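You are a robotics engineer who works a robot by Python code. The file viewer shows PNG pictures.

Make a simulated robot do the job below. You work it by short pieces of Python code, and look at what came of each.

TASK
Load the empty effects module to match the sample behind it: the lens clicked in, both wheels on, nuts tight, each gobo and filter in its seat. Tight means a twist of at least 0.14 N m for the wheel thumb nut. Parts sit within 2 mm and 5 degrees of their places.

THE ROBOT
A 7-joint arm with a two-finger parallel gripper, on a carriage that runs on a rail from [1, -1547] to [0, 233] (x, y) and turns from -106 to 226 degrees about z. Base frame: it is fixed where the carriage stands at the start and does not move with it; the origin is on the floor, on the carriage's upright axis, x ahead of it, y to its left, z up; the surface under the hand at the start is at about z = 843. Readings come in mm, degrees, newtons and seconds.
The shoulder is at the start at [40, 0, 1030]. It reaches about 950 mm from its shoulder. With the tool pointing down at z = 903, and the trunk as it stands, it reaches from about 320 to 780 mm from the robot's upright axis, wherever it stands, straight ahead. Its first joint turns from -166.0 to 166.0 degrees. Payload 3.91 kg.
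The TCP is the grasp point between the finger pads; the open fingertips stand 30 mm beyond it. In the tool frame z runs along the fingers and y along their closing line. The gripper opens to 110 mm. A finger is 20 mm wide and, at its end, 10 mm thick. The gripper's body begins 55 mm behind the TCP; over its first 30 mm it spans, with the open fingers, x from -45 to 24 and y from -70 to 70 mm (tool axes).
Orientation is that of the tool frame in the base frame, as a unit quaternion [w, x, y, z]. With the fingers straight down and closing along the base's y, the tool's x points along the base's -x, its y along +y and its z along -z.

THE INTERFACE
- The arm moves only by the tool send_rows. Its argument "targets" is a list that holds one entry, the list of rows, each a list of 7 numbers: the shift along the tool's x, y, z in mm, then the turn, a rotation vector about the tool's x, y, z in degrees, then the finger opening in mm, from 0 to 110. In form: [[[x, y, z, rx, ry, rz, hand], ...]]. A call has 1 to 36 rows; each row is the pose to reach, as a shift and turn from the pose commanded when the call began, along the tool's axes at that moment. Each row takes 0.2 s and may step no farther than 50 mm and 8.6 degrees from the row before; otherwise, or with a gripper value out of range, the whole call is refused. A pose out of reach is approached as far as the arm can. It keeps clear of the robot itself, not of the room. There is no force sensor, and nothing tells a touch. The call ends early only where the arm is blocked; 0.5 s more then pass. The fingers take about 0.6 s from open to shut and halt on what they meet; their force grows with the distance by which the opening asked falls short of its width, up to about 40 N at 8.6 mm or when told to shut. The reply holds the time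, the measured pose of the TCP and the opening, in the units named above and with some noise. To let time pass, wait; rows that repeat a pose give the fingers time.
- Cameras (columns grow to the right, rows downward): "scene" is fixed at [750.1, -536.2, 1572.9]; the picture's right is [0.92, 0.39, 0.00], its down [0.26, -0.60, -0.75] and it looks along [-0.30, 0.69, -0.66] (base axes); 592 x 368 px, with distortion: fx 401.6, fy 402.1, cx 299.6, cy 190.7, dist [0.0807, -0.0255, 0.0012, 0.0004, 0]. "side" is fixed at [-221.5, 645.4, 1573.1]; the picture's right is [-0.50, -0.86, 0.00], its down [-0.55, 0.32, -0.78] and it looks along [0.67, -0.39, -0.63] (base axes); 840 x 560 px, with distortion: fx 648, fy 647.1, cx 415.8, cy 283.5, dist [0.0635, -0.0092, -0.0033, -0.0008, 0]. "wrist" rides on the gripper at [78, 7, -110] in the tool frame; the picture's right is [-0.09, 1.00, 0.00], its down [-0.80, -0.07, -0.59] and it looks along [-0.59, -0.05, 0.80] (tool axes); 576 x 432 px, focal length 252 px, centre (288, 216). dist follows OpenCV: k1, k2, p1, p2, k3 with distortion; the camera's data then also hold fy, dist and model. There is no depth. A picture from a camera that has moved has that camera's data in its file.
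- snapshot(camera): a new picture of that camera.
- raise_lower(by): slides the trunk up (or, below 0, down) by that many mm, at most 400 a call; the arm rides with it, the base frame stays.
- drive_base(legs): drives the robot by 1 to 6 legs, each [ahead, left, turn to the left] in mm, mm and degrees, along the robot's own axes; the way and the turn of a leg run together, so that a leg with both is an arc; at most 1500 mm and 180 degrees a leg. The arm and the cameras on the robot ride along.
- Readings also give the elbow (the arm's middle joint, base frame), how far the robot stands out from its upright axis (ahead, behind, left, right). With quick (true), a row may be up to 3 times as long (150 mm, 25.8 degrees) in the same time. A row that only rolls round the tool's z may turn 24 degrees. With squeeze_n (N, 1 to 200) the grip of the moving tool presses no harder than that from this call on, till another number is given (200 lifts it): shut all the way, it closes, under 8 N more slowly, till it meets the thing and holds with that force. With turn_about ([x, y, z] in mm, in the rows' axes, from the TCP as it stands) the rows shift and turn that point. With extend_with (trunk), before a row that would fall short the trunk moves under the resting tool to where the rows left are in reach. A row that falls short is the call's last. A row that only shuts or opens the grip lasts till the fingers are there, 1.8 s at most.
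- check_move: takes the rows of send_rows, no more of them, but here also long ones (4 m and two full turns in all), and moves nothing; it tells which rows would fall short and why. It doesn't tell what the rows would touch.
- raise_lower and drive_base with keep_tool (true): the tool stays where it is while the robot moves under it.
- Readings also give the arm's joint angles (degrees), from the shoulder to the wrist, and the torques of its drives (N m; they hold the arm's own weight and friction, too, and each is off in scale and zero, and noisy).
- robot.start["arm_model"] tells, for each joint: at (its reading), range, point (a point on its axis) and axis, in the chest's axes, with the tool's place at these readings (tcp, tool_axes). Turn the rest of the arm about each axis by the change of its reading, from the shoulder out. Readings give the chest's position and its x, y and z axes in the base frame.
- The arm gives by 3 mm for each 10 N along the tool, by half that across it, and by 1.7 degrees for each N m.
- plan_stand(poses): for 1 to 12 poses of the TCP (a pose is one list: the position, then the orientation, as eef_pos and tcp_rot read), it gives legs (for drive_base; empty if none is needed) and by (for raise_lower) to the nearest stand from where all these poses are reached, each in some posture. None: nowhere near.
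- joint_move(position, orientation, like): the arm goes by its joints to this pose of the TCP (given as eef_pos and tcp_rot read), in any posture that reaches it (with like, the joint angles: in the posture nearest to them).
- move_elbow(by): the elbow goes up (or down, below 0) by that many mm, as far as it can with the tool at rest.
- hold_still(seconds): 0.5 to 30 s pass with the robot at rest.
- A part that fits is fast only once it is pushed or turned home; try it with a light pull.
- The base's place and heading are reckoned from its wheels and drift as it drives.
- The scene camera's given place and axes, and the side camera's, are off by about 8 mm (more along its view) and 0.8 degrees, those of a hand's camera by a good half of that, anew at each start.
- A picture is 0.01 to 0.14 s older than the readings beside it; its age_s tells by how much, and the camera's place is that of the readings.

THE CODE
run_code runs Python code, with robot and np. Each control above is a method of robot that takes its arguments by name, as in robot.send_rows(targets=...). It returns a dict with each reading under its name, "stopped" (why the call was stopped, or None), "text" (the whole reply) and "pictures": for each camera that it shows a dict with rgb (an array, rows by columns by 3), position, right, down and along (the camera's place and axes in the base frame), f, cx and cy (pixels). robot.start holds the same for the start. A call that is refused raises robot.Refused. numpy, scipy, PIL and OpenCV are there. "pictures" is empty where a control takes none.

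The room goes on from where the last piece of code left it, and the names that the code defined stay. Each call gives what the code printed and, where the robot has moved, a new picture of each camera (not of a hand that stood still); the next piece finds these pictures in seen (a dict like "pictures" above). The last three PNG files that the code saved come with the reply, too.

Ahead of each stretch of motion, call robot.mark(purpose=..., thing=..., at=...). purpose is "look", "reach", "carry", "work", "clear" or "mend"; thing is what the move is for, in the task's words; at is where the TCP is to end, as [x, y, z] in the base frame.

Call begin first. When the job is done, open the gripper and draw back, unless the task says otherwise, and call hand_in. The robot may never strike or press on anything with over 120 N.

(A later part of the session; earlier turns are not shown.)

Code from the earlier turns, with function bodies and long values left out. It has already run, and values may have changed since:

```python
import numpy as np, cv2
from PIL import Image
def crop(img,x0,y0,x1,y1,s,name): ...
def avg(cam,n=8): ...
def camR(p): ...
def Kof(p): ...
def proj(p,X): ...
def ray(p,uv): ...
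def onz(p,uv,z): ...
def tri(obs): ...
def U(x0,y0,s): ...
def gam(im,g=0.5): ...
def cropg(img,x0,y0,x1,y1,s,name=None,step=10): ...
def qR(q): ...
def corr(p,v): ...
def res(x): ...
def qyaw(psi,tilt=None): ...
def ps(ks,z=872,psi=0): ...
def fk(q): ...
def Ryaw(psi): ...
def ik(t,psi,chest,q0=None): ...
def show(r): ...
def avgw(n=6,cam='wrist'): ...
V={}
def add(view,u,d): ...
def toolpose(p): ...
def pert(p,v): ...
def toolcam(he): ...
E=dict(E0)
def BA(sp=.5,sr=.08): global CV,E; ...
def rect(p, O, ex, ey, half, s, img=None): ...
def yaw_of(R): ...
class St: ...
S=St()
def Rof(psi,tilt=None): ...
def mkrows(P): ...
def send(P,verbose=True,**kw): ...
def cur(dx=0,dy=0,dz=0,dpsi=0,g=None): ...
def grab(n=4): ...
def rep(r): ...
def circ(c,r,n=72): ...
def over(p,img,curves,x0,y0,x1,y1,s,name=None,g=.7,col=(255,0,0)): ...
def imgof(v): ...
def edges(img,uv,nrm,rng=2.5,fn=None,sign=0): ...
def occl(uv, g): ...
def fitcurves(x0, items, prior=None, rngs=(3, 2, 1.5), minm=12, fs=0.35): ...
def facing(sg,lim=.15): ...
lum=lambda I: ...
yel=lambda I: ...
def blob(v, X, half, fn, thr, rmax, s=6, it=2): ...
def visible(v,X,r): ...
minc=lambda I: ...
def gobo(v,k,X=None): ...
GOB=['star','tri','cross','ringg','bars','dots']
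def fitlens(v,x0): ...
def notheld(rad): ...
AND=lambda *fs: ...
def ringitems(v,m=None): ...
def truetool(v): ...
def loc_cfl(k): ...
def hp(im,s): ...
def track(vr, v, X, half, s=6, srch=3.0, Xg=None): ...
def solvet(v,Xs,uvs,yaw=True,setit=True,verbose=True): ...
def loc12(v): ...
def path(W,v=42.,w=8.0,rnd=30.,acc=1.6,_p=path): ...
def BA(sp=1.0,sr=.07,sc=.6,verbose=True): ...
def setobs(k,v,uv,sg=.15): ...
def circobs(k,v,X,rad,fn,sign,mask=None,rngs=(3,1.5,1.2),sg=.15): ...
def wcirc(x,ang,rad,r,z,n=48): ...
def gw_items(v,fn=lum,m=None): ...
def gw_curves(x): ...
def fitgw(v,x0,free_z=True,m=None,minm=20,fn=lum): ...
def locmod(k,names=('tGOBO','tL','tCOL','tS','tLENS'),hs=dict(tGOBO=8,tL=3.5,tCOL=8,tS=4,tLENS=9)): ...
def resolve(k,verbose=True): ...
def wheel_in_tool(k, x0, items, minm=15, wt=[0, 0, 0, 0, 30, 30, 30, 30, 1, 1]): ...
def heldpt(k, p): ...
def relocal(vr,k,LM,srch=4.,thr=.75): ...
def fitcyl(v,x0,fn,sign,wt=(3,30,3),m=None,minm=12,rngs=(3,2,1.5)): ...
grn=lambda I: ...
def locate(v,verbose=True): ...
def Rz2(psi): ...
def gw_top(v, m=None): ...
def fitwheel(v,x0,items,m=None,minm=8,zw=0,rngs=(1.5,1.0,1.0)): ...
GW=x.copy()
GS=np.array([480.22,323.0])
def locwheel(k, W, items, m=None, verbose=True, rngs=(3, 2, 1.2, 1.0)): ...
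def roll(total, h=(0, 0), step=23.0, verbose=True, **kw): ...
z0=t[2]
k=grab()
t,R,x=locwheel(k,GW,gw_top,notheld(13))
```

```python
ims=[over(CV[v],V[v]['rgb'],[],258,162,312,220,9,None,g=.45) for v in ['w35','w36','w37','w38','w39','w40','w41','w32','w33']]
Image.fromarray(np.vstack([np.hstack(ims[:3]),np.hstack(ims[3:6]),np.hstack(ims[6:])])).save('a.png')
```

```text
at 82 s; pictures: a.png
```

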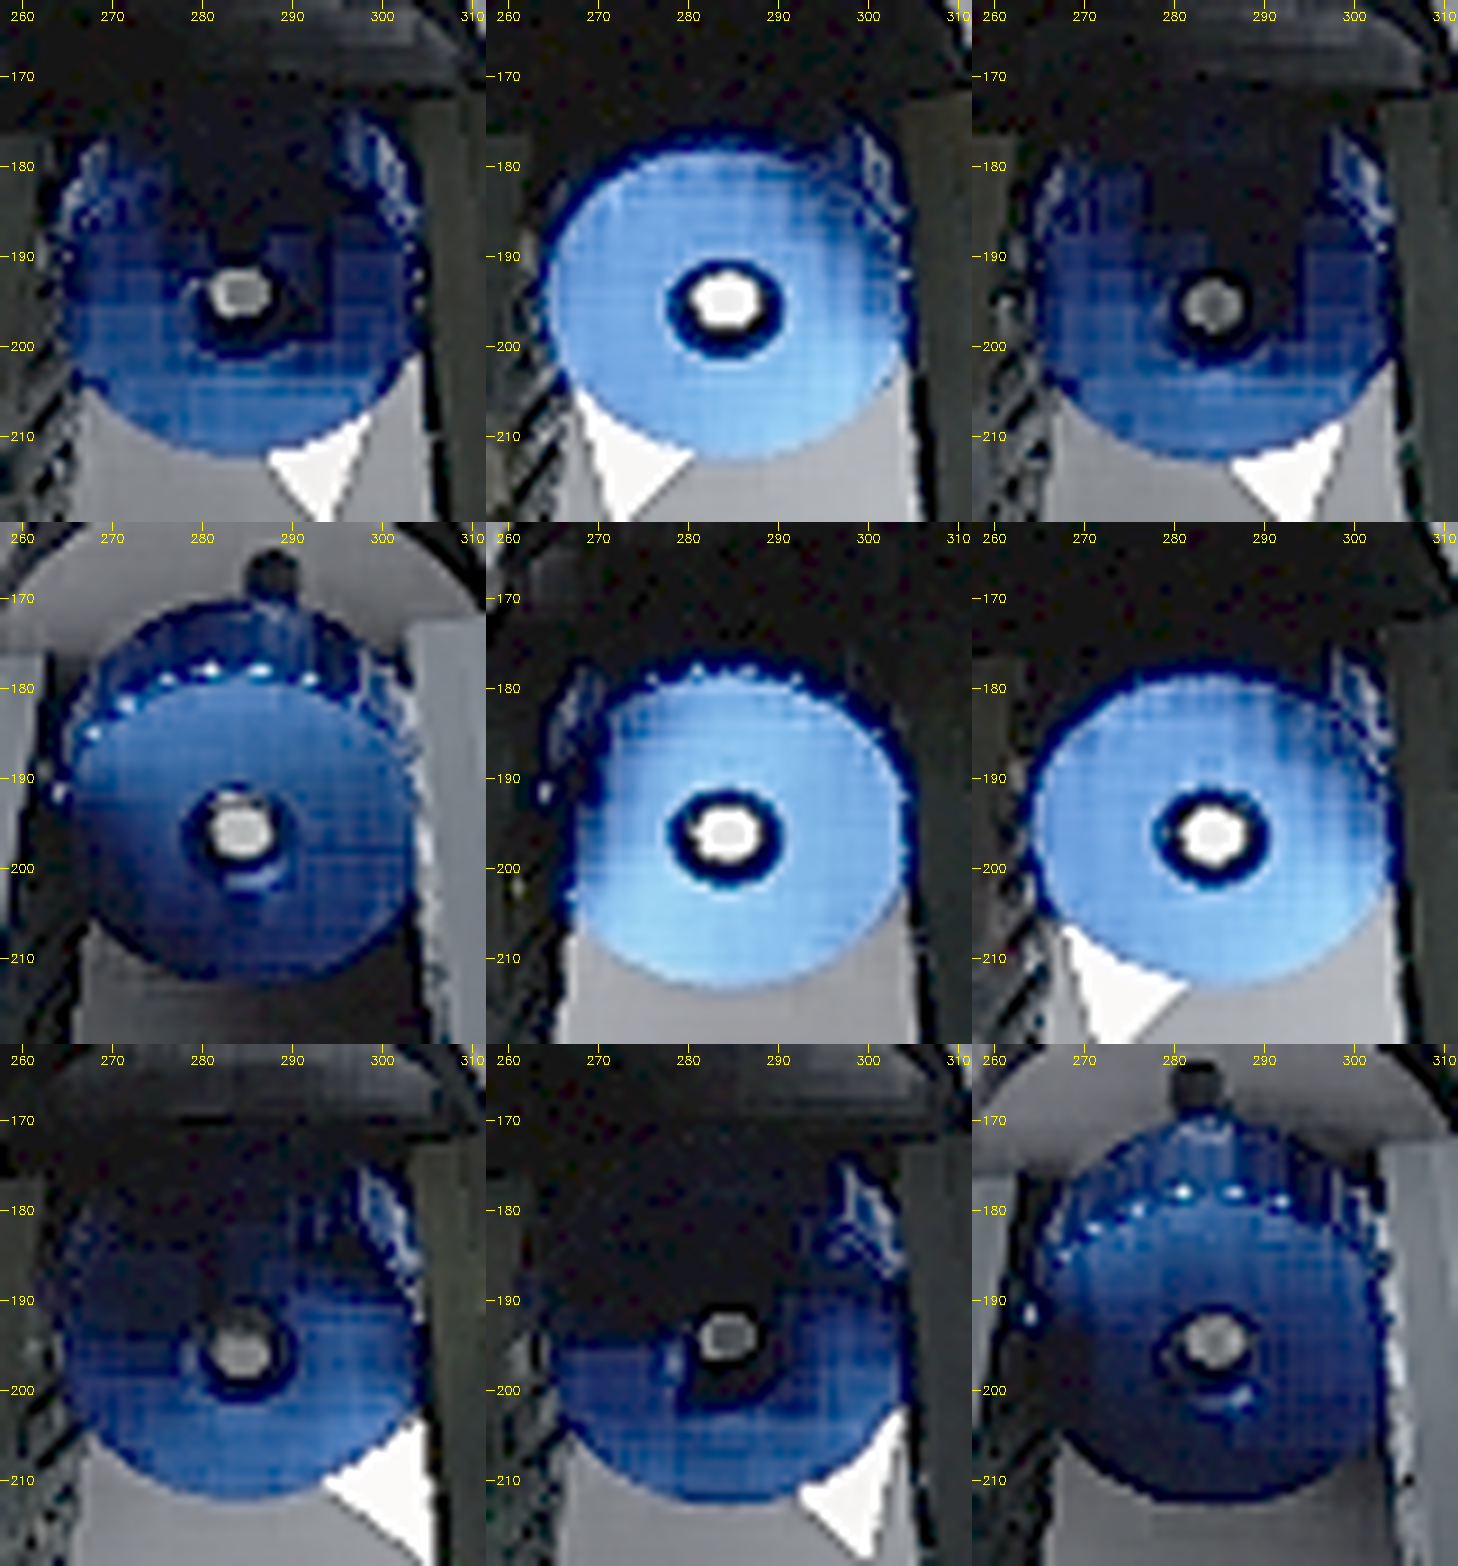

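```python
r=send([cur(g=35),np.r_[480.1,322.9,923.0,S.psi,35]],verbose=False)
r=roll(-228,verbose=False)
r=send([cur(g=0)],squeeze_n=28); ka=grab()
t,R,x=locwheel(ka,GW,gw_top,notheld(13)); z0=t[2]
r=roll(10); k=grab()
t,R,x=locwheel(k,GW,gw_top,notheld(13)); print('sank',z0-t[2])
ims=[over(CV[v],V[v]['rgb'],[],258,162,312,220,12,None,g=.55) for v in [ka,k]]
Image.fromarray(np.hstack(ims)).save('a.png')
```

```text
t=86.4 cmd [480.1 322.9 923.   30.    0. ] eef-cmd [-0.6 -0.4 -1.5] rot [0.11 0.03 0.38] | cam-cmd [-1.03 -0.92 -1.1 ] rot [0.09 0.12 0.26] open 23.9
   q [-25.9, 23.1, -15.7, 114.9, 9.0, 43.2, -25.4] tq [0.08, -17.22, -1.96, -7.03, -0.03, -0.05, 0.18]
w42
w42 tool [479.93 322.96 922.11] -cmd [-0.17  0.06 -0.89] wheel angle 179.86 n=332 med=0.11
t=87.1 cmd [480.1 322.9 923.   20.    0. ] eef-cmd [-0.6 -0.4 -1.5] rot [ 0.13 -0.09  0.28] | cam-cmd [ 0.88 -0.14  0.37] rot [0.17 0.07 0.31] open 23.9
   q [-27.6, 23.3, -17.8, 114.9, 10.2, 43.3, -16.4] tq [-0.19, -17.08, -1.79, -6.65, 0.23, 0.03, 0.06]
w43
w43 tool [479.91 322.94 922.09] -cmd [-0.19  0.04 -0.91] wheel angle 179.82 n=317 med=0.11
sank 0.024031464312770368
at 87 s; pictures: scene, wrist, side, a.png
```

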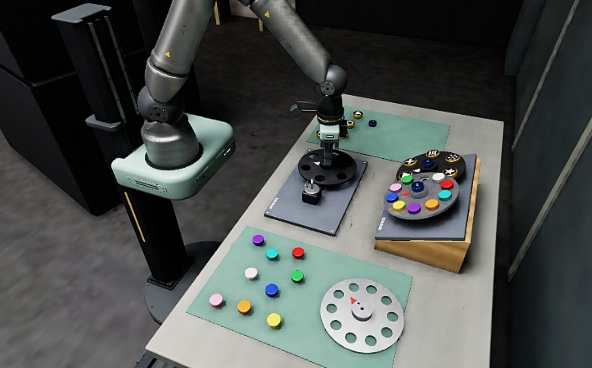

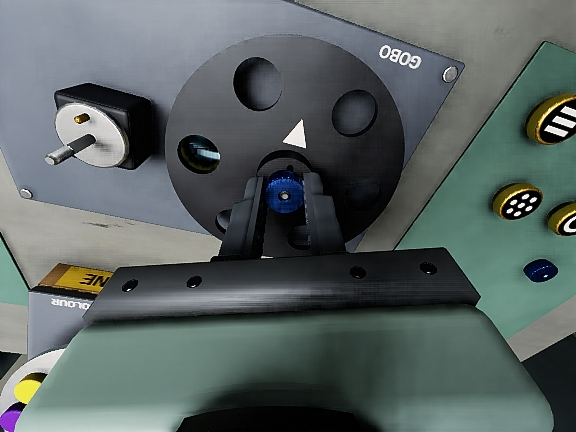

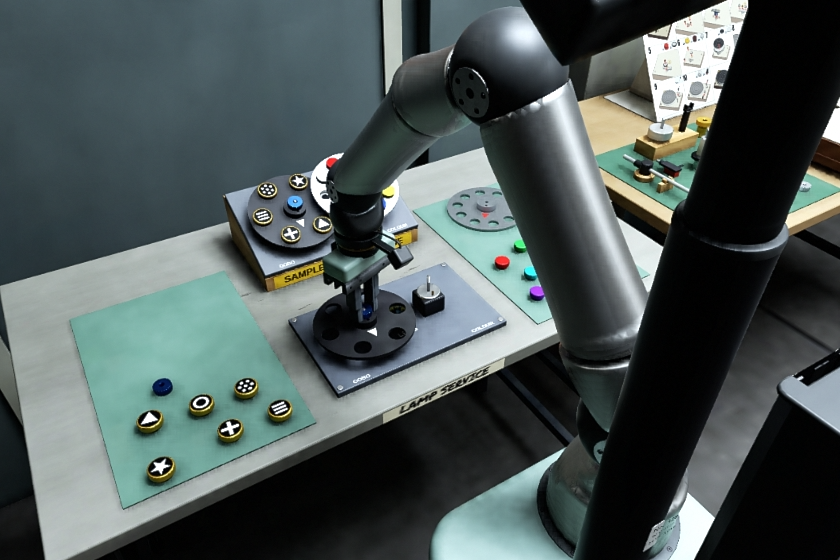

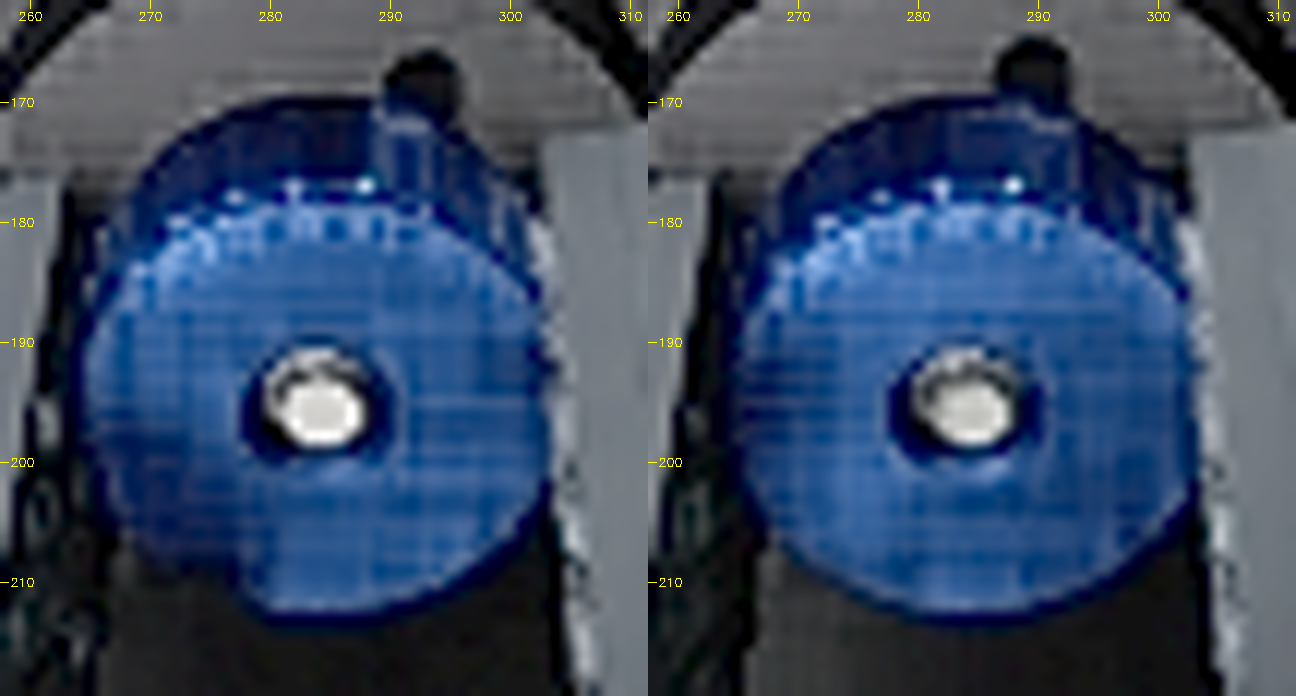

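```python
ks=[k]
for d in [22,22,22]:
    r=roll(d); k=grab(); ks.append(k)
    t,R,x=locwheel(k,GW,gw_top,notheld(13)); print('sank',z0-t[2])
    if r['joint torques'][6]>0.25: break
ims=[over(CV[v],V[v]['rgb'],[],258,162,312,220,7,None,g=.55) for v in ks]
Image.fromarray(np.hstack(ims)).save('a.png')
```

```text
t=87.9 cmd [480.1 322.9 923.   -2.    0. ] eef-cmd [-0.6 -0.5 -1.6] rot [ 0.11 -0.    0.17] | cam-cmd [-0.47 -0.28 -0.09] rot [0.14 0.05 0.2 ] open 23.9
   q [-31.4, 23.8, -22.3, 114.9, 12.9, 43.6, 3.3] tq [-0.35, -16.32, -2.35, -6.93, 0.18, -0.05, 0.12]
w44
w44 tool [479.94 323.09 922.01] -cmd [-0.16  0.19 -0.99] wheel angle 179.87 n=294 med=0.11
sank 0.10810748052915642
t=88.6 cmd [480.1 322.9 923.  -24.    0. ] eef-cmd [-0.6 -0.6 -1.6] rot [ 0.11 -0.02 -0.13] | cam-cmd [ 0.08 -0.56 -0.38] rot [ 0.2   0.04 -0.13] open 23.9
   q [-35.1, 24.5, -26.9, 115.0, 15.8, 44.0, 23.0] tq [-0.94, -15.85, -2.78, -7.14, 0.1, -0.05, 0.06]
w45
w45 tool [479.98 323.16 922.04] -cmd [-0.12  0.26 -0.96] wheel angle 179.79 n=346 med=0.12
sank 0.07690778133735421
t=89.4 cmd [480.1 322.9 923.  -46.    0. ] eef-cmd [-0.7 -0.6 -1.7] rot [-0.04 -0.11 -0.05] | cam-cmd [-0.42 -1.5  -0.25] rot [ 0.01 -0.08 -0.21] open 23.9
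   q [-40.7, 25.9, -33.7, 115.1, 20.0, 44.6, 41.4] tq [-0.86, -17.18, -2.1, -7.05, 0.56, 0.13, 0.1]
w46
w46 tool [480.05 323.36 921.98] -cmd [-0.05  0.46 -1.02] wheel angle 179.84 n=313 med=0.12
sank 0.13215607385393469
at 89 s; pictures: scene, wrist, side, a.png
```

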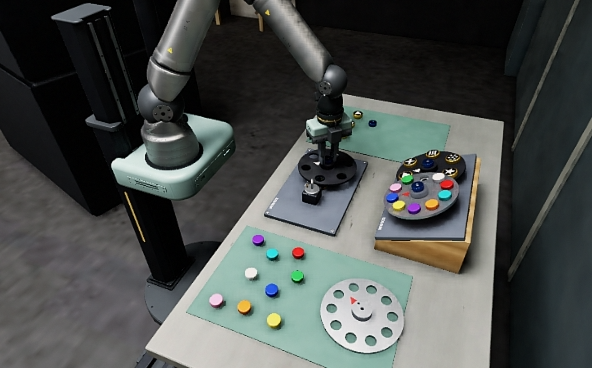

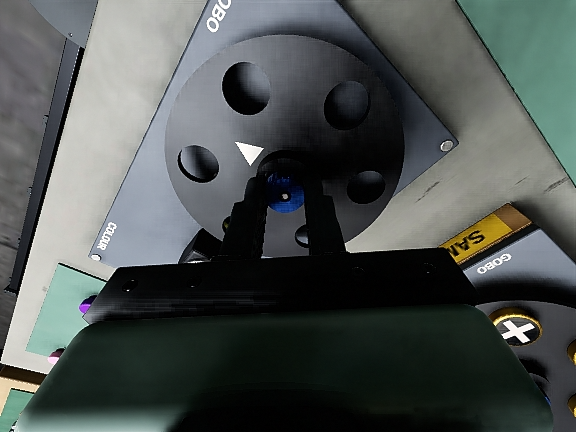

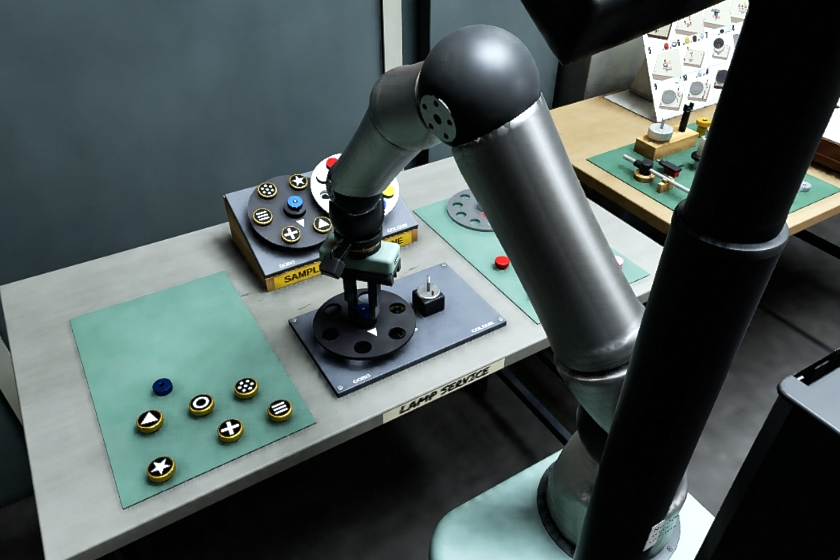

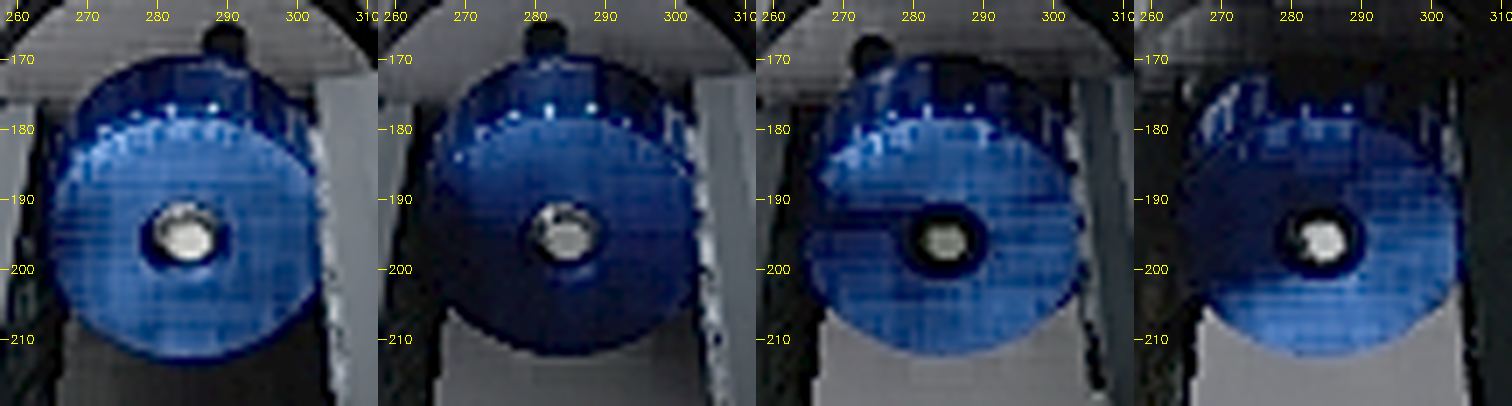

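```python
ks=[k]
for d in [35,35,35]:
    r=roll(d); k=grab(); ks.append(k)
    t,R,x=locwheel(k,GW,gw_top,notheld(13)); print('sank',z0-t[2])
    if r['joint torques'][6]>0.2: break
ims=[over(CV[v],V[v]['rgb'],[],258,162,312,220,7,None,g=.5) for v in ks]
Image.fromarray(np.hstack(ims)).save('a.png')
```

```text
t=90.3 cmd [480.1 322.9 923.  -81.    0. ] eef-cmd [-0.8 -0.6 -1.8] rot [-0.22 -0.26  0.24] | cam-cmd [ 0.07 -0.41 -0.1 ] rot [-0.12 -0.31  0.21] open 23.9
   q [-46.7, 27.8, -41.3, 115.2, 25.1, 45.8, 71.7] tq [-1.5, -16.37, -2.54, -6.87, 0.47, 0.39, 0.11]
w47
w47 tool [480.06 323.45 921.89] -cmd [-0.04  0.55 -1.11] wheel angle 179.81 n=326 med=0.13
sank 0.22685041840247777
t=91.2 cmd [ 480.1  322.9  923.  -116.     0. ] eef-cmd [-1.  -0.6 -1.9] rot [-0.17 -0.38 -0.15] | cam-cmd [-0.77 -0.14 -1.07] rot [-0.11 -0.28 -0.05] open 23.9
   q [-52.5, 30.7, -49.1, 115.2, 31.1, 47.7, 101.9] tq [-1.6, -15.54, -3.27, -6.84, 0.58, 0.45, 0.1]
w48
w48 tool [480.28 323.32 921.69] -cmd [ 0.18  0.42 -1.31] wheel angle 179.92 n=284 med=0.11
sank 0.4244102980161415
t=92.1 cmd [ 480.1  322.9  923.  -151.     0. ] eef-cmd [-0.8 -0.5 -1.9] rot [-0.03  0.11 -0.18] | cam-cmd [-0.14  0.8   0.01] rot [-0.05 -0.01 -0.11] open 23.9
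   q [-58.3, 35.3, -58.0, 115.0, 38.8, 51.6, 130.3] tq [-1.22, -16.64, -5.41, -8.15, 0.63, -0.5, 0.09]
w49
w49 tool [480.5  323.23 921.75] -cmd [ 0.4   0.33 -1.25] wheel angle 179.84 n=338 med=0.13
sank 0.3636859878205314
at 92 s; pictures: scene, wrist, side, a.png
```

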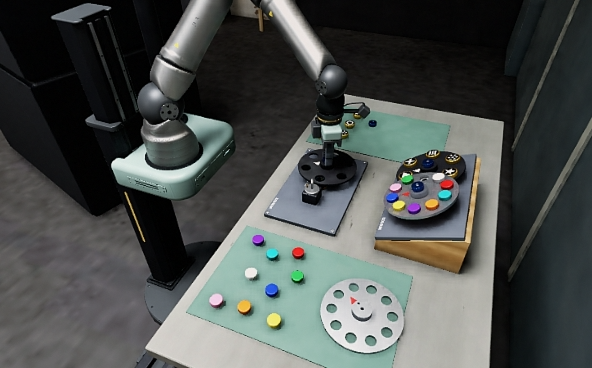

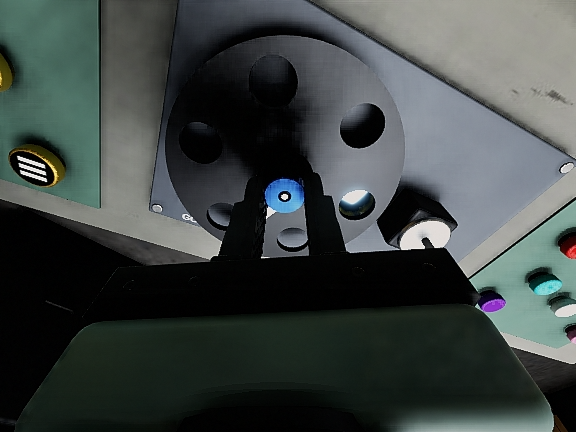

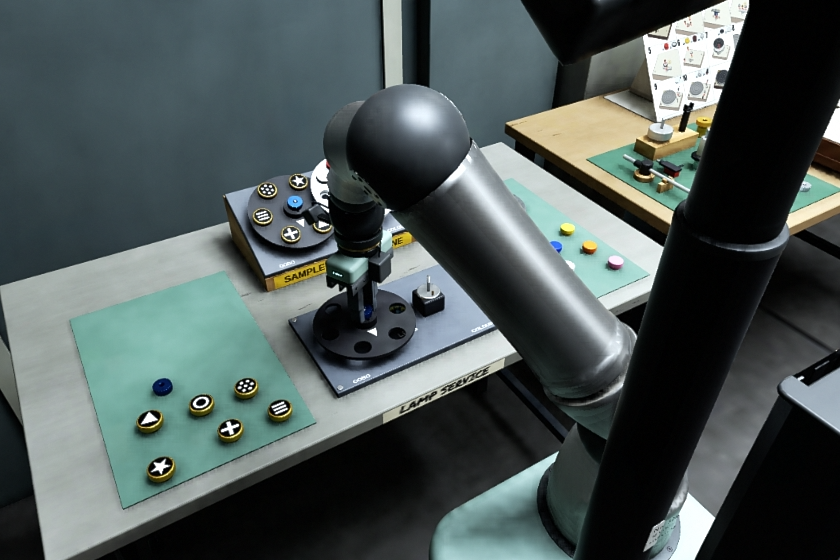

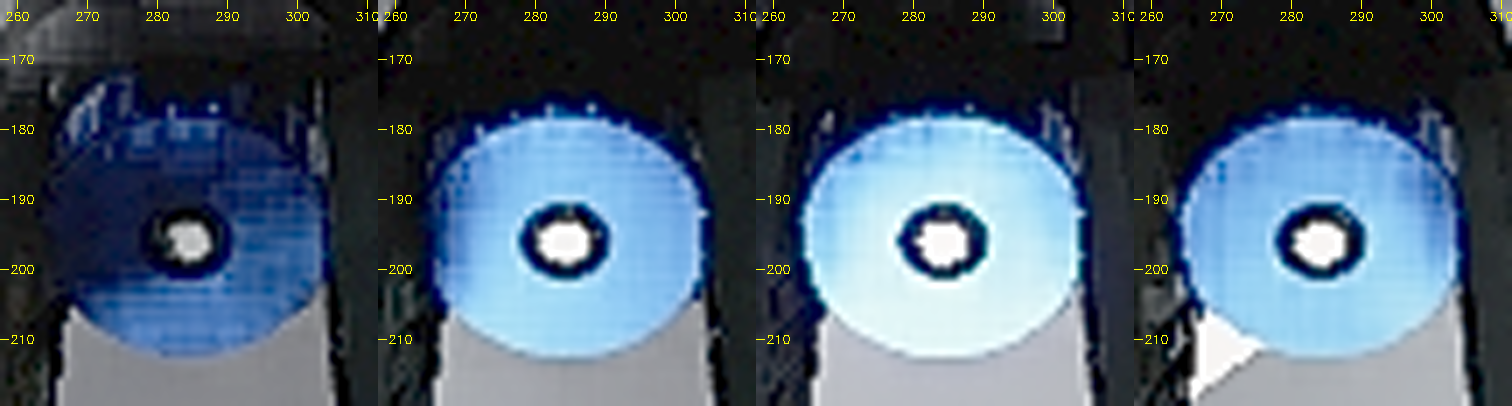

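```python
blu=lambda I:I[...,2]-I[...,0]
for v in ['w33','w38','w43','w44','w45']:
    t,R=truetool(v); zt=t[2]-21.3
    x0=np.array([GS[0],GS[1],12.55,zt,zt-11.6])
    it=[(v,lambda x:circ([x[0],x[1],x[3]],x[2]),facing(-1,.4),None,0),(v,lambda x:circ([x[0],x[1],x[4]],x[2]),facing(1,.4),None,0)]
    x,i=fitcurves(x0,it,prior=lambda x:(x[:3]-x0[:3])*[3,3,10],minm=6,rngs=(1.5,1.2)); print(v,x,i,'tool z',t[2])
a=over(CV['w33'],V['w33']['rgb'],[circ([*GS,889.1],12.5),circ([*GW[:2],889.1],20)],255,145,315,220,12,None,g=.55)
b=over(CV['w44'],V['w44']['rgb'],[circ([*GS,889.1],12.5),circ([*GW[:2],889.1],20)],255,145,315,220,12,None,g=.55)
Image.fromarray(np.hstack([a,b])).save('a.png')
```

```text
w33 [480.22 323.03  12.55 903.59 891.38] n=43 med=0.13 tool z 924.567474901752
w38 [480.21 323.06  12.55 901.81 889.94] n=42 med=0.16 tool z 922.8351521176347
w43 [480.22 323.    12.55 901.3  889.38] n=44 med=0.08 tool z 922.0901182533996
w44 [480.23 323.08  12.55 901.23 889.15] n=41 med=0.16 tool z 922.0060422371832
w45 [480.25 323.05  12.55 901.07 888.89] n=41 med=0.15 tool z 922.037241936375
at 92 s; pictures: a.png
```

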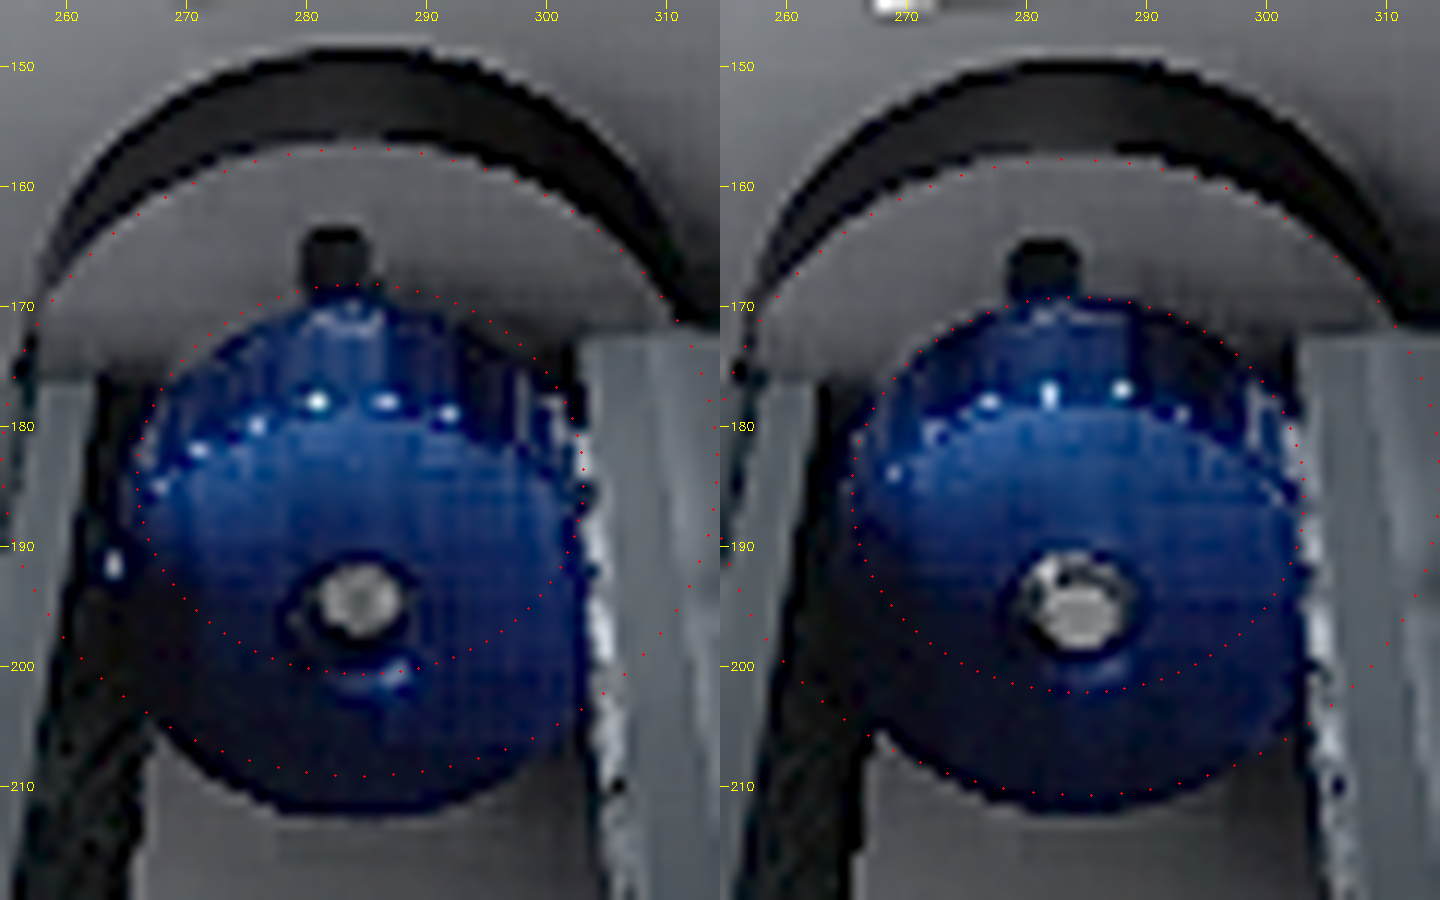

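```python
r=send([cur(g=35)],verbose=False)
r=roll(-251,verbose=False)
r=send([cur(g=0)],squeeze_n=28); ka=grab(); ks=[ka]
t,R,x=locwheel(ka,GW,gw_top,notheld(13)); z0=t[2]
for d in [35,35,35,35]:
    r=roll(d); k=grab(); ks.append(k)
    t,R,x=locwheel(k,GW,gw_top,notheld(13)); print('sank',z0-t[2])
    if r['joint torques'][6]>0.2: break
ims=[over(CV[v],V[v]['rgb'],[],258,162,312,220,5.5,None,g=.5) for v in ks]
Image.fromarray(np.hstack(ims)).save('a.png')
```

```text
t=96.2 cmd [480.1 322.9 923.  100.    0. ] eef-cmd [-0.3  0.5  0.1] rot [ 0.09 -0.07  0.14] | cam-cmd [-0.27  0.26 -0.85] rot [-0.11  0.01  0.21] open 23.7
   q [-13.4, 22.3, -0.8, 115.1, 0.4, 42.6, -87.8] tq [0.28, -17.16, -0.95, -6.7, 0.23, 0.12, 0.06]
w50
w50 tool [480.25 322.29 922.55] -cmd [ 0.15 -0.61 -0.45] wheel angle 179.89 n=314 med=0.12
t=97.2 cmd [480.1 322.9 923.   65.    0. ] eef-cmd [-0.6  0.6  0. ] rot [ 0.06 -0.1  -0.  ] | cam-cmd [ 0.25 -0.32 -0.15] rot [-0.06 -0.03 -0.11] open 23.7
   q [-19.3, 22.4, -7.8, 115.1, 4.3, 42.6, -56.0] tq [-0.42, -16.78, -1.63, -7.22, 0.0, -0.04, 0.05]
w51
w51 tool [479.71 322.36 922.44] -cmd [-0.39 -0.54 -0.56] wheel angle 179.80 n=303 med=0.10
sank 0.11708760831197651
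t=98.2 cmd [480.1 322.9 923.   30.    0. ] eef-cmd [-0.8  0.8 -0.1] rot [-0.22 -0.06  0.02] | cam-cmd [ 0.78 -0.71 -0.47] rot [-0.08  0.02 -0.11] open 23.7
   q [-25.4, 22.9, -14.9, 115.1, 8.2, 42.9, -24.4] tq [-2.28, -16.79, -1.11, -7.1, 0.52, 0.12, 0.1]
w52
w52 tool [479.4  322.74 922.31] -cmd [-0.7  -0.16 -0.69] wheel angle 179.74 n=319 med=0.10
sank 0.24612771404292744
t=99.3 cmd [480.1 322.9 923.   -5.    0. ] eef-cmd [-0.7  1.  -0.2] rot [ 0.01  0.23 -0.39] | cam-cmd [-0.11 -1.72  0.76] rot [-0.08  0.19 -0.37] open 23.7
   q [-32.6, 24.1, -23.7, 114.9, 13.6, 43.8, 6.2] tq [-0.75, -16.97, -1.42, -7.58, 0.53, -0.53, 0.03]
w53
w53 tool [479.44 323.32 922.19] -cmd [-0.66  0.42 -0.81] wheel angle 179.80 n=308 med=0.11
sank 0.3648573521890057
t=100.2 cmd [480.1 322.9 923.  -40.    0. ] eef-cmd [-0.5  0.1 -0.6] rot [ 0.04  0.11 -0.13] | cam-cmd [-1.11 -0.79  0.08] rot [ 0.16  0.17 -0.08] open 23.7
   q [-38.4, 25.3, -30.9, 115.0, 18.4, 44.6, 36.7] tq [-0.08, -16.47, -2.95, -7.08, 0.24, -0.08, 0.03]
w54
w54 tool [479.67 323.65 922.16] -cmd [-0.43  0.75 -0.84] wheel angle 179.88 n=335 med=0.12
sank 0.39670980425535163
at 100 s; pictures: scene, wrist, side, a.png
```

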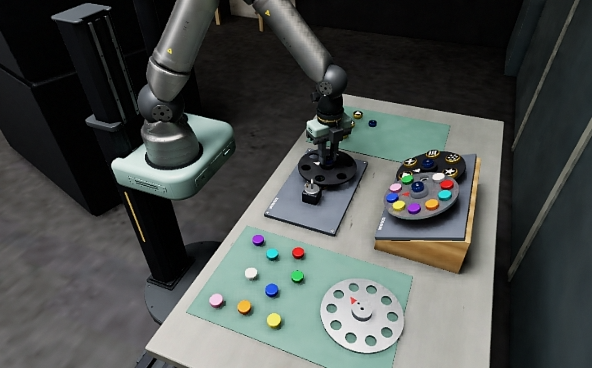

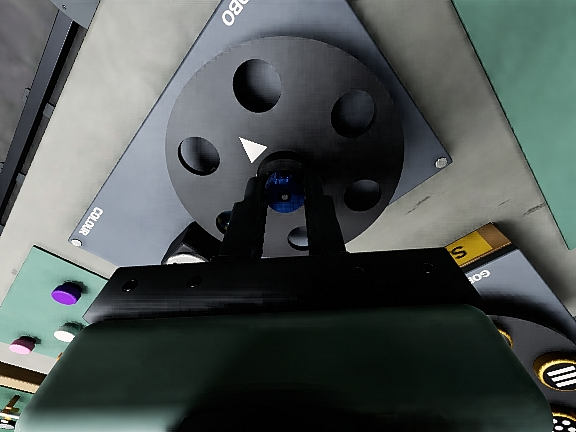

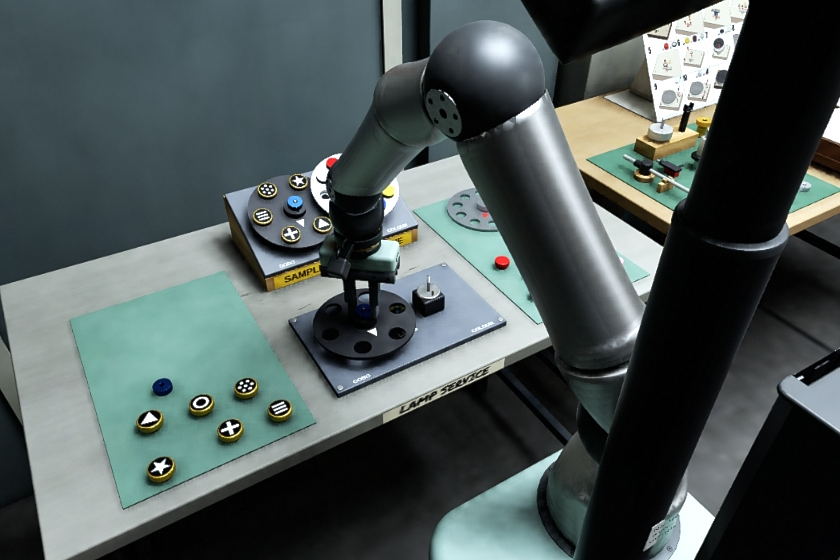

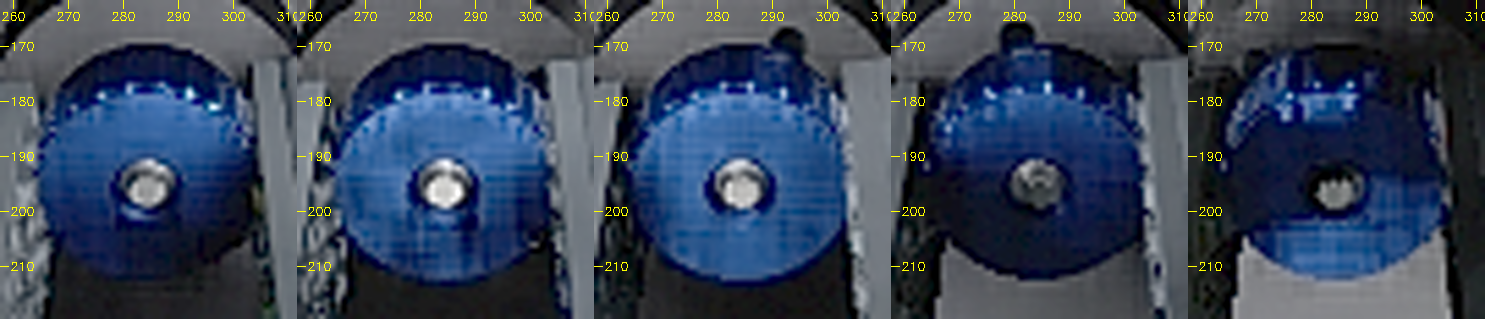

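```python
ks=[k]
for d in [30,30,30,30]:
    r=roll(d); k=grab(); ks.append(k)
    t,R,x=locwheel(k,GW,gw_top,notheld(13)); print('sank',z0-t[2])
    if r['joint torques'][6]>0.2: break
ims=[over(CV[v],V[v]['rgb'],[],258,162,312,220,5.5,None,g=.5) for v in ks]
Image.fromarray(np.hstack(ims)).save('a.png')
```

```text
t=101.1 cmd [480.1 322.9 923.  -70.    0. ] eef-cmd [-0.4  0.2 -0.7] rot [0.16 0.03 0.2 ] | cam-cmd [-1.57 -0.63 -0.88] rot [0.36 0.03 0.04] open 23.7
   q [-44.6, 27.2, -38.9, 115.0, 23.9, 45.7, 61.7] tq [0.16, -15.36, -3.85, -7.01, -0.06, -0.04, 0.06]
w55
w55 tool [480.02 323.73 922.1 ] -cmd [-0.08  0.83 -0.9 ] wheel angle 179.83 n=314 med=0.11
sank 0.4568345794044717
t=102.0 cmd [ 480.1  322.9  923.  -100.     0. ] eef-cmd [-0.2  0.3 -0.8] rot [ 0.15 -0.18  0.18] | cam-cmd [-1.05 -0.4  -2.16] rot [ 0.08 -0.16  0.06] open 23.7
   q [-49.7, 29.3, -45.5, 115.1, 28.6, 47.1, 87.8] tq [-0.01, -16.2, -4.41, -6.84, 0.22, 0.08, 0.24]
w56
w56 tool [480.33 323.88 921.97] -cmd [ 0.23  0.98 -1.03] wheel angle 179.87 n=321 med=0.10
sank 0.5804435927157101
at 102 s; pictures: scene, wrist, side, a.png
```

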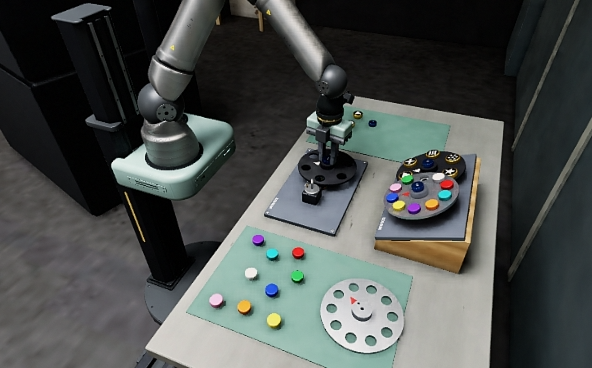

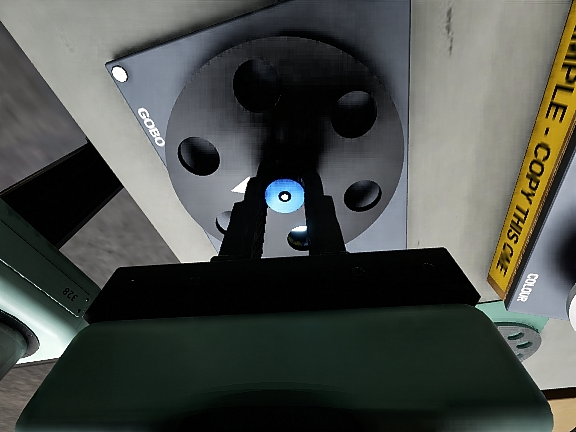

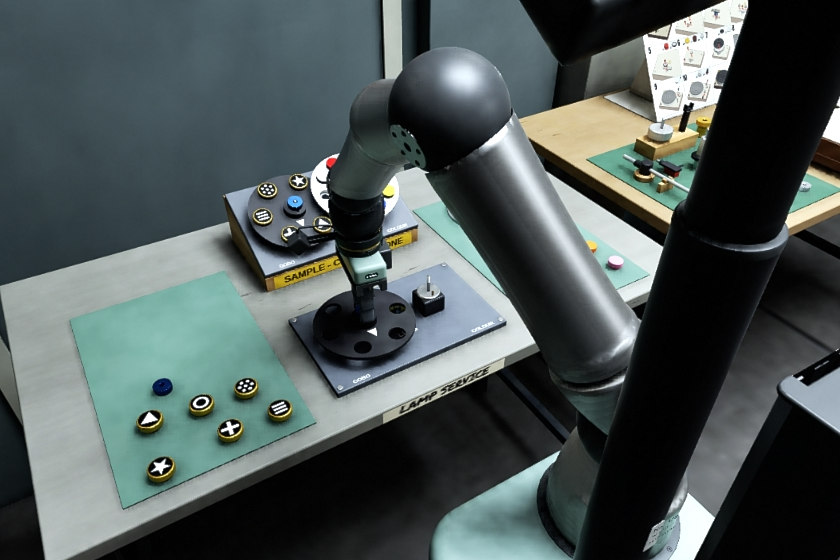

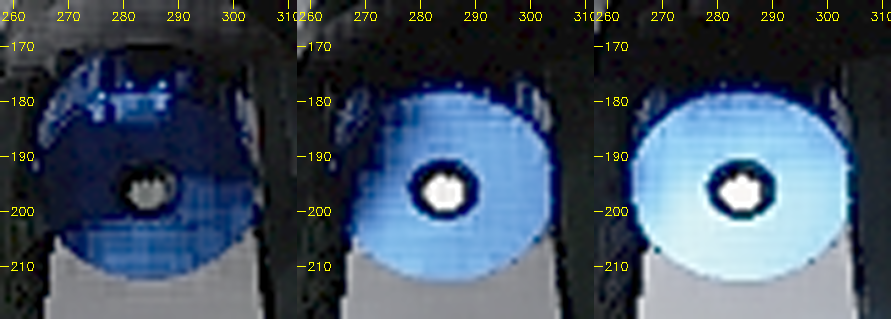

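```python
ks=[k]
for d in [8,8,8]:
    r=roll(d); k=grab(); ks.append(k)
    if r['joint torques'][6]>0.33: break
ims=[over(CV[v],V[v]['rgb'],[],258,162,312,220,7,None,g=.5) for v in ks]
Image.fromarray(np.hstack(ims)).save('a.png')
```

```text
t=102.7 cmd [ 480.1  322.9  923.  -108.     0. ] eef-cmd [-0.2  0.3 -0.8] rot [ 0.07 -0.09  0.59] | cam-cmd [-1.5  -0.26 -1.32] rot [ 0.1  -0.18  0.47] open 23.7
   q [-51.0, 29.9, -47.2, 115.1, 29.9, 47.5, 94.3] tq [-0.75, -16.93, -4.51, -7.2, 0.17, -0.05, 0.3]
w57
t=103.5 cmd [ 480.1  322.9  923.  -116.     0. ] eef-cmd [-0.3  0.7 -0.4] rot [ 0.06 -0.1   0.17] | cam-cmd [-0.17  1.   -0.44] rot [-0.01 -0.22  0.3 ] open 23.7
   q [-52.3, 30.8, -49.0, 115.0, 31.3, 48.1, 101.3] tq [-0.11, -16.25, -5.13, -6.34, 0.22, 0.04, 0.2]
w58
t=104.3 cmd [ 480.1  322.9  923.  -124.     0. ] eef-cmd [-0.3 -0.5 -0.5] rot [-0.05 -0.15  0.05] | cam-cmd [-0.44 -0.38  0.14] rot [ 0.05 -0.23  0.06] open 23.8
   q [-53.6, 31.5, -50.9, 115.1, 32.7, 48.5, 108.2] tq [0.15, -15.56, -4.99, -6.43, 0.2, 0.03, 0.16]
w59
at 104 s; pictures: scene, wrist, side, a.png
```

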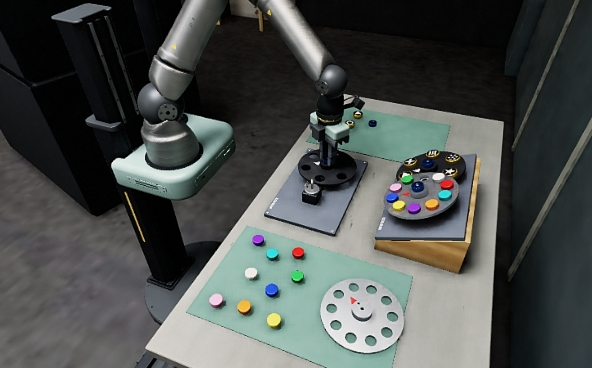

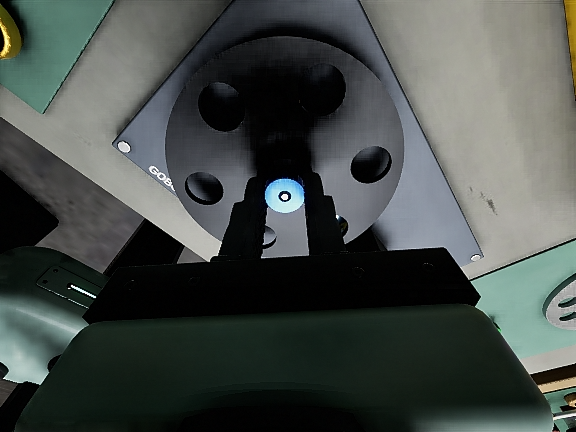

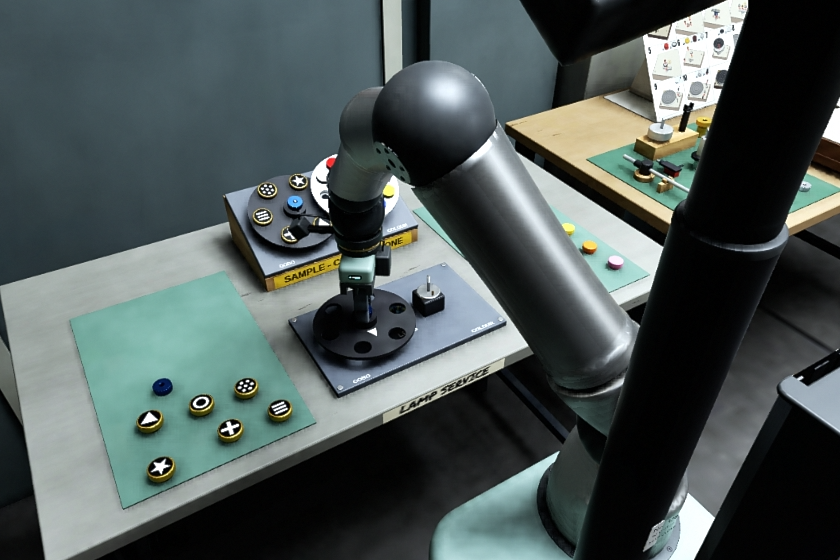

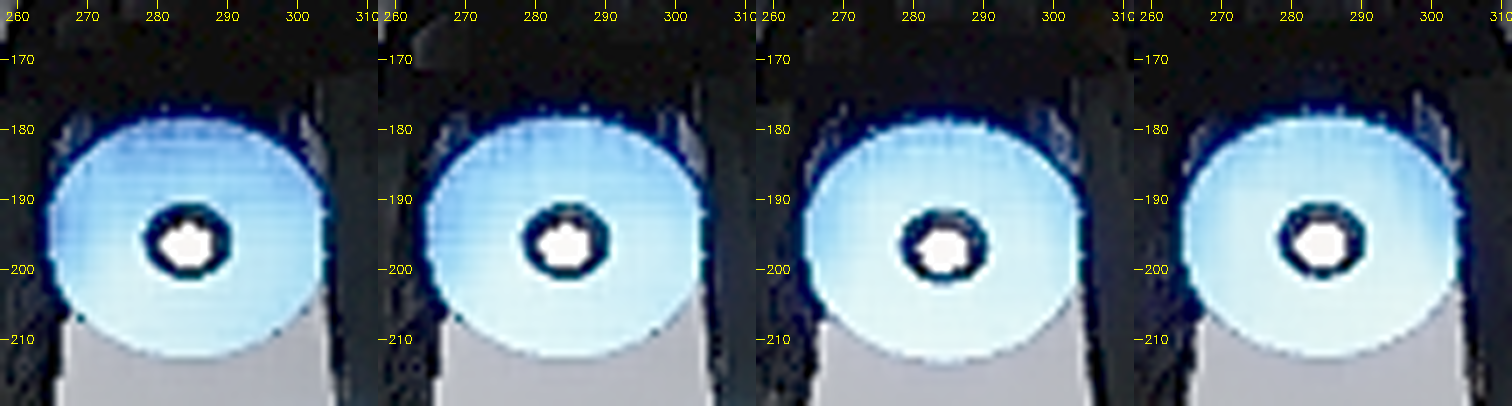

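```python
robot.mark(purpose='clear',thing='wheel thumb nut',at=[480,323,950])
r=send([cur(g=47)],verbose=False)
robot.mark(purpose='reach',thing='ring gobo',at=[*E['ringg'][:2],879])
print({n:E[n] for n in GOB})
P0=E['ringg']
Pth=path([[480,324,958,-118,47],[P0[0]-.2,P0[1]-10,945,-48,47],[P0[0]-.2,P0[1],905,-40,47]],rnd=30)
r=send(Pth); k=grab(); locate(k); resolve(k)
for n in ['ringg','dots']:
    it=[]
    for v in ['w2','w3','w4','w27','w28',k,'side']:
        if visible(v,E[n],10): it+=[(v,lambda x:circ([x[0],x[1],x[3]],x[2]),facing(-1),yel,-1),(v,lambda x:circ([x[0],x[1],x[4]],x[2]),facing(1),yel,-1)]
    print(n,E[n],*fitcurves([*E[n][:2],16.6,855.5,847.5],it,rngs=(1.5,1.2)))
over(CV[k],V[k]['rgb'],[],0,0,576,270,2.7,'a.png',g=.8)
```

```text
{'star': array([386.1 , 667.43, 856.76]), 'tri': array([473.36, 660.98, 856.75]), 'cross': array([400.16, 571.86, 856.76]), 'ringg': array([465.48, 592.13, 856.77]), 'bars': array([398.31, 501.16, 856.78]), 'dots': array([463.11, 527.69, 856.7 ])}
t=108.0 cmd [465.28 592.13 905.   -40.    47.  ] eef-cmd [-1.28 -1.73 -0.3 ] rot [-0.15 -0.07 -0.13] | cam-cmd [-1.3  -1.54 -1.05] rot [-0.12 -0.13 -0.07] open 46.9
   q [-59.4, 40.0, -26.5, 92.2, 20.9, 52.8, 65.7] tq [-0.14, -22.49, -3.57, -7.3, 0.1, -0.17, 0.11]
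w60
w60 tri [-1.21 -0.92  0.  ] -11.3
w60 cross [-3.7   0.68  0.  ] -15.1
w60 ringg [ 2.42 -1.25  0.  ] 0
w60 bars [-1.33 -0.85  0.  ] -0.2
w60 tool [465.32 591.47 903.77] -cmd [ 0.04 -0.66 -1.23] yaw -40.03 rms px 2.44 n 4
ringg [465.48 592.13 856.77] [465.59 592.09  16.53 856.29 847.33] n=235 med=0.12
dots [463.11 527.69 856.7 ] [463.27 527.39  16.32 856.89 847.61] n=299 med=0.17
at 108 s; pictures: scene, wrist, side, a.png
```

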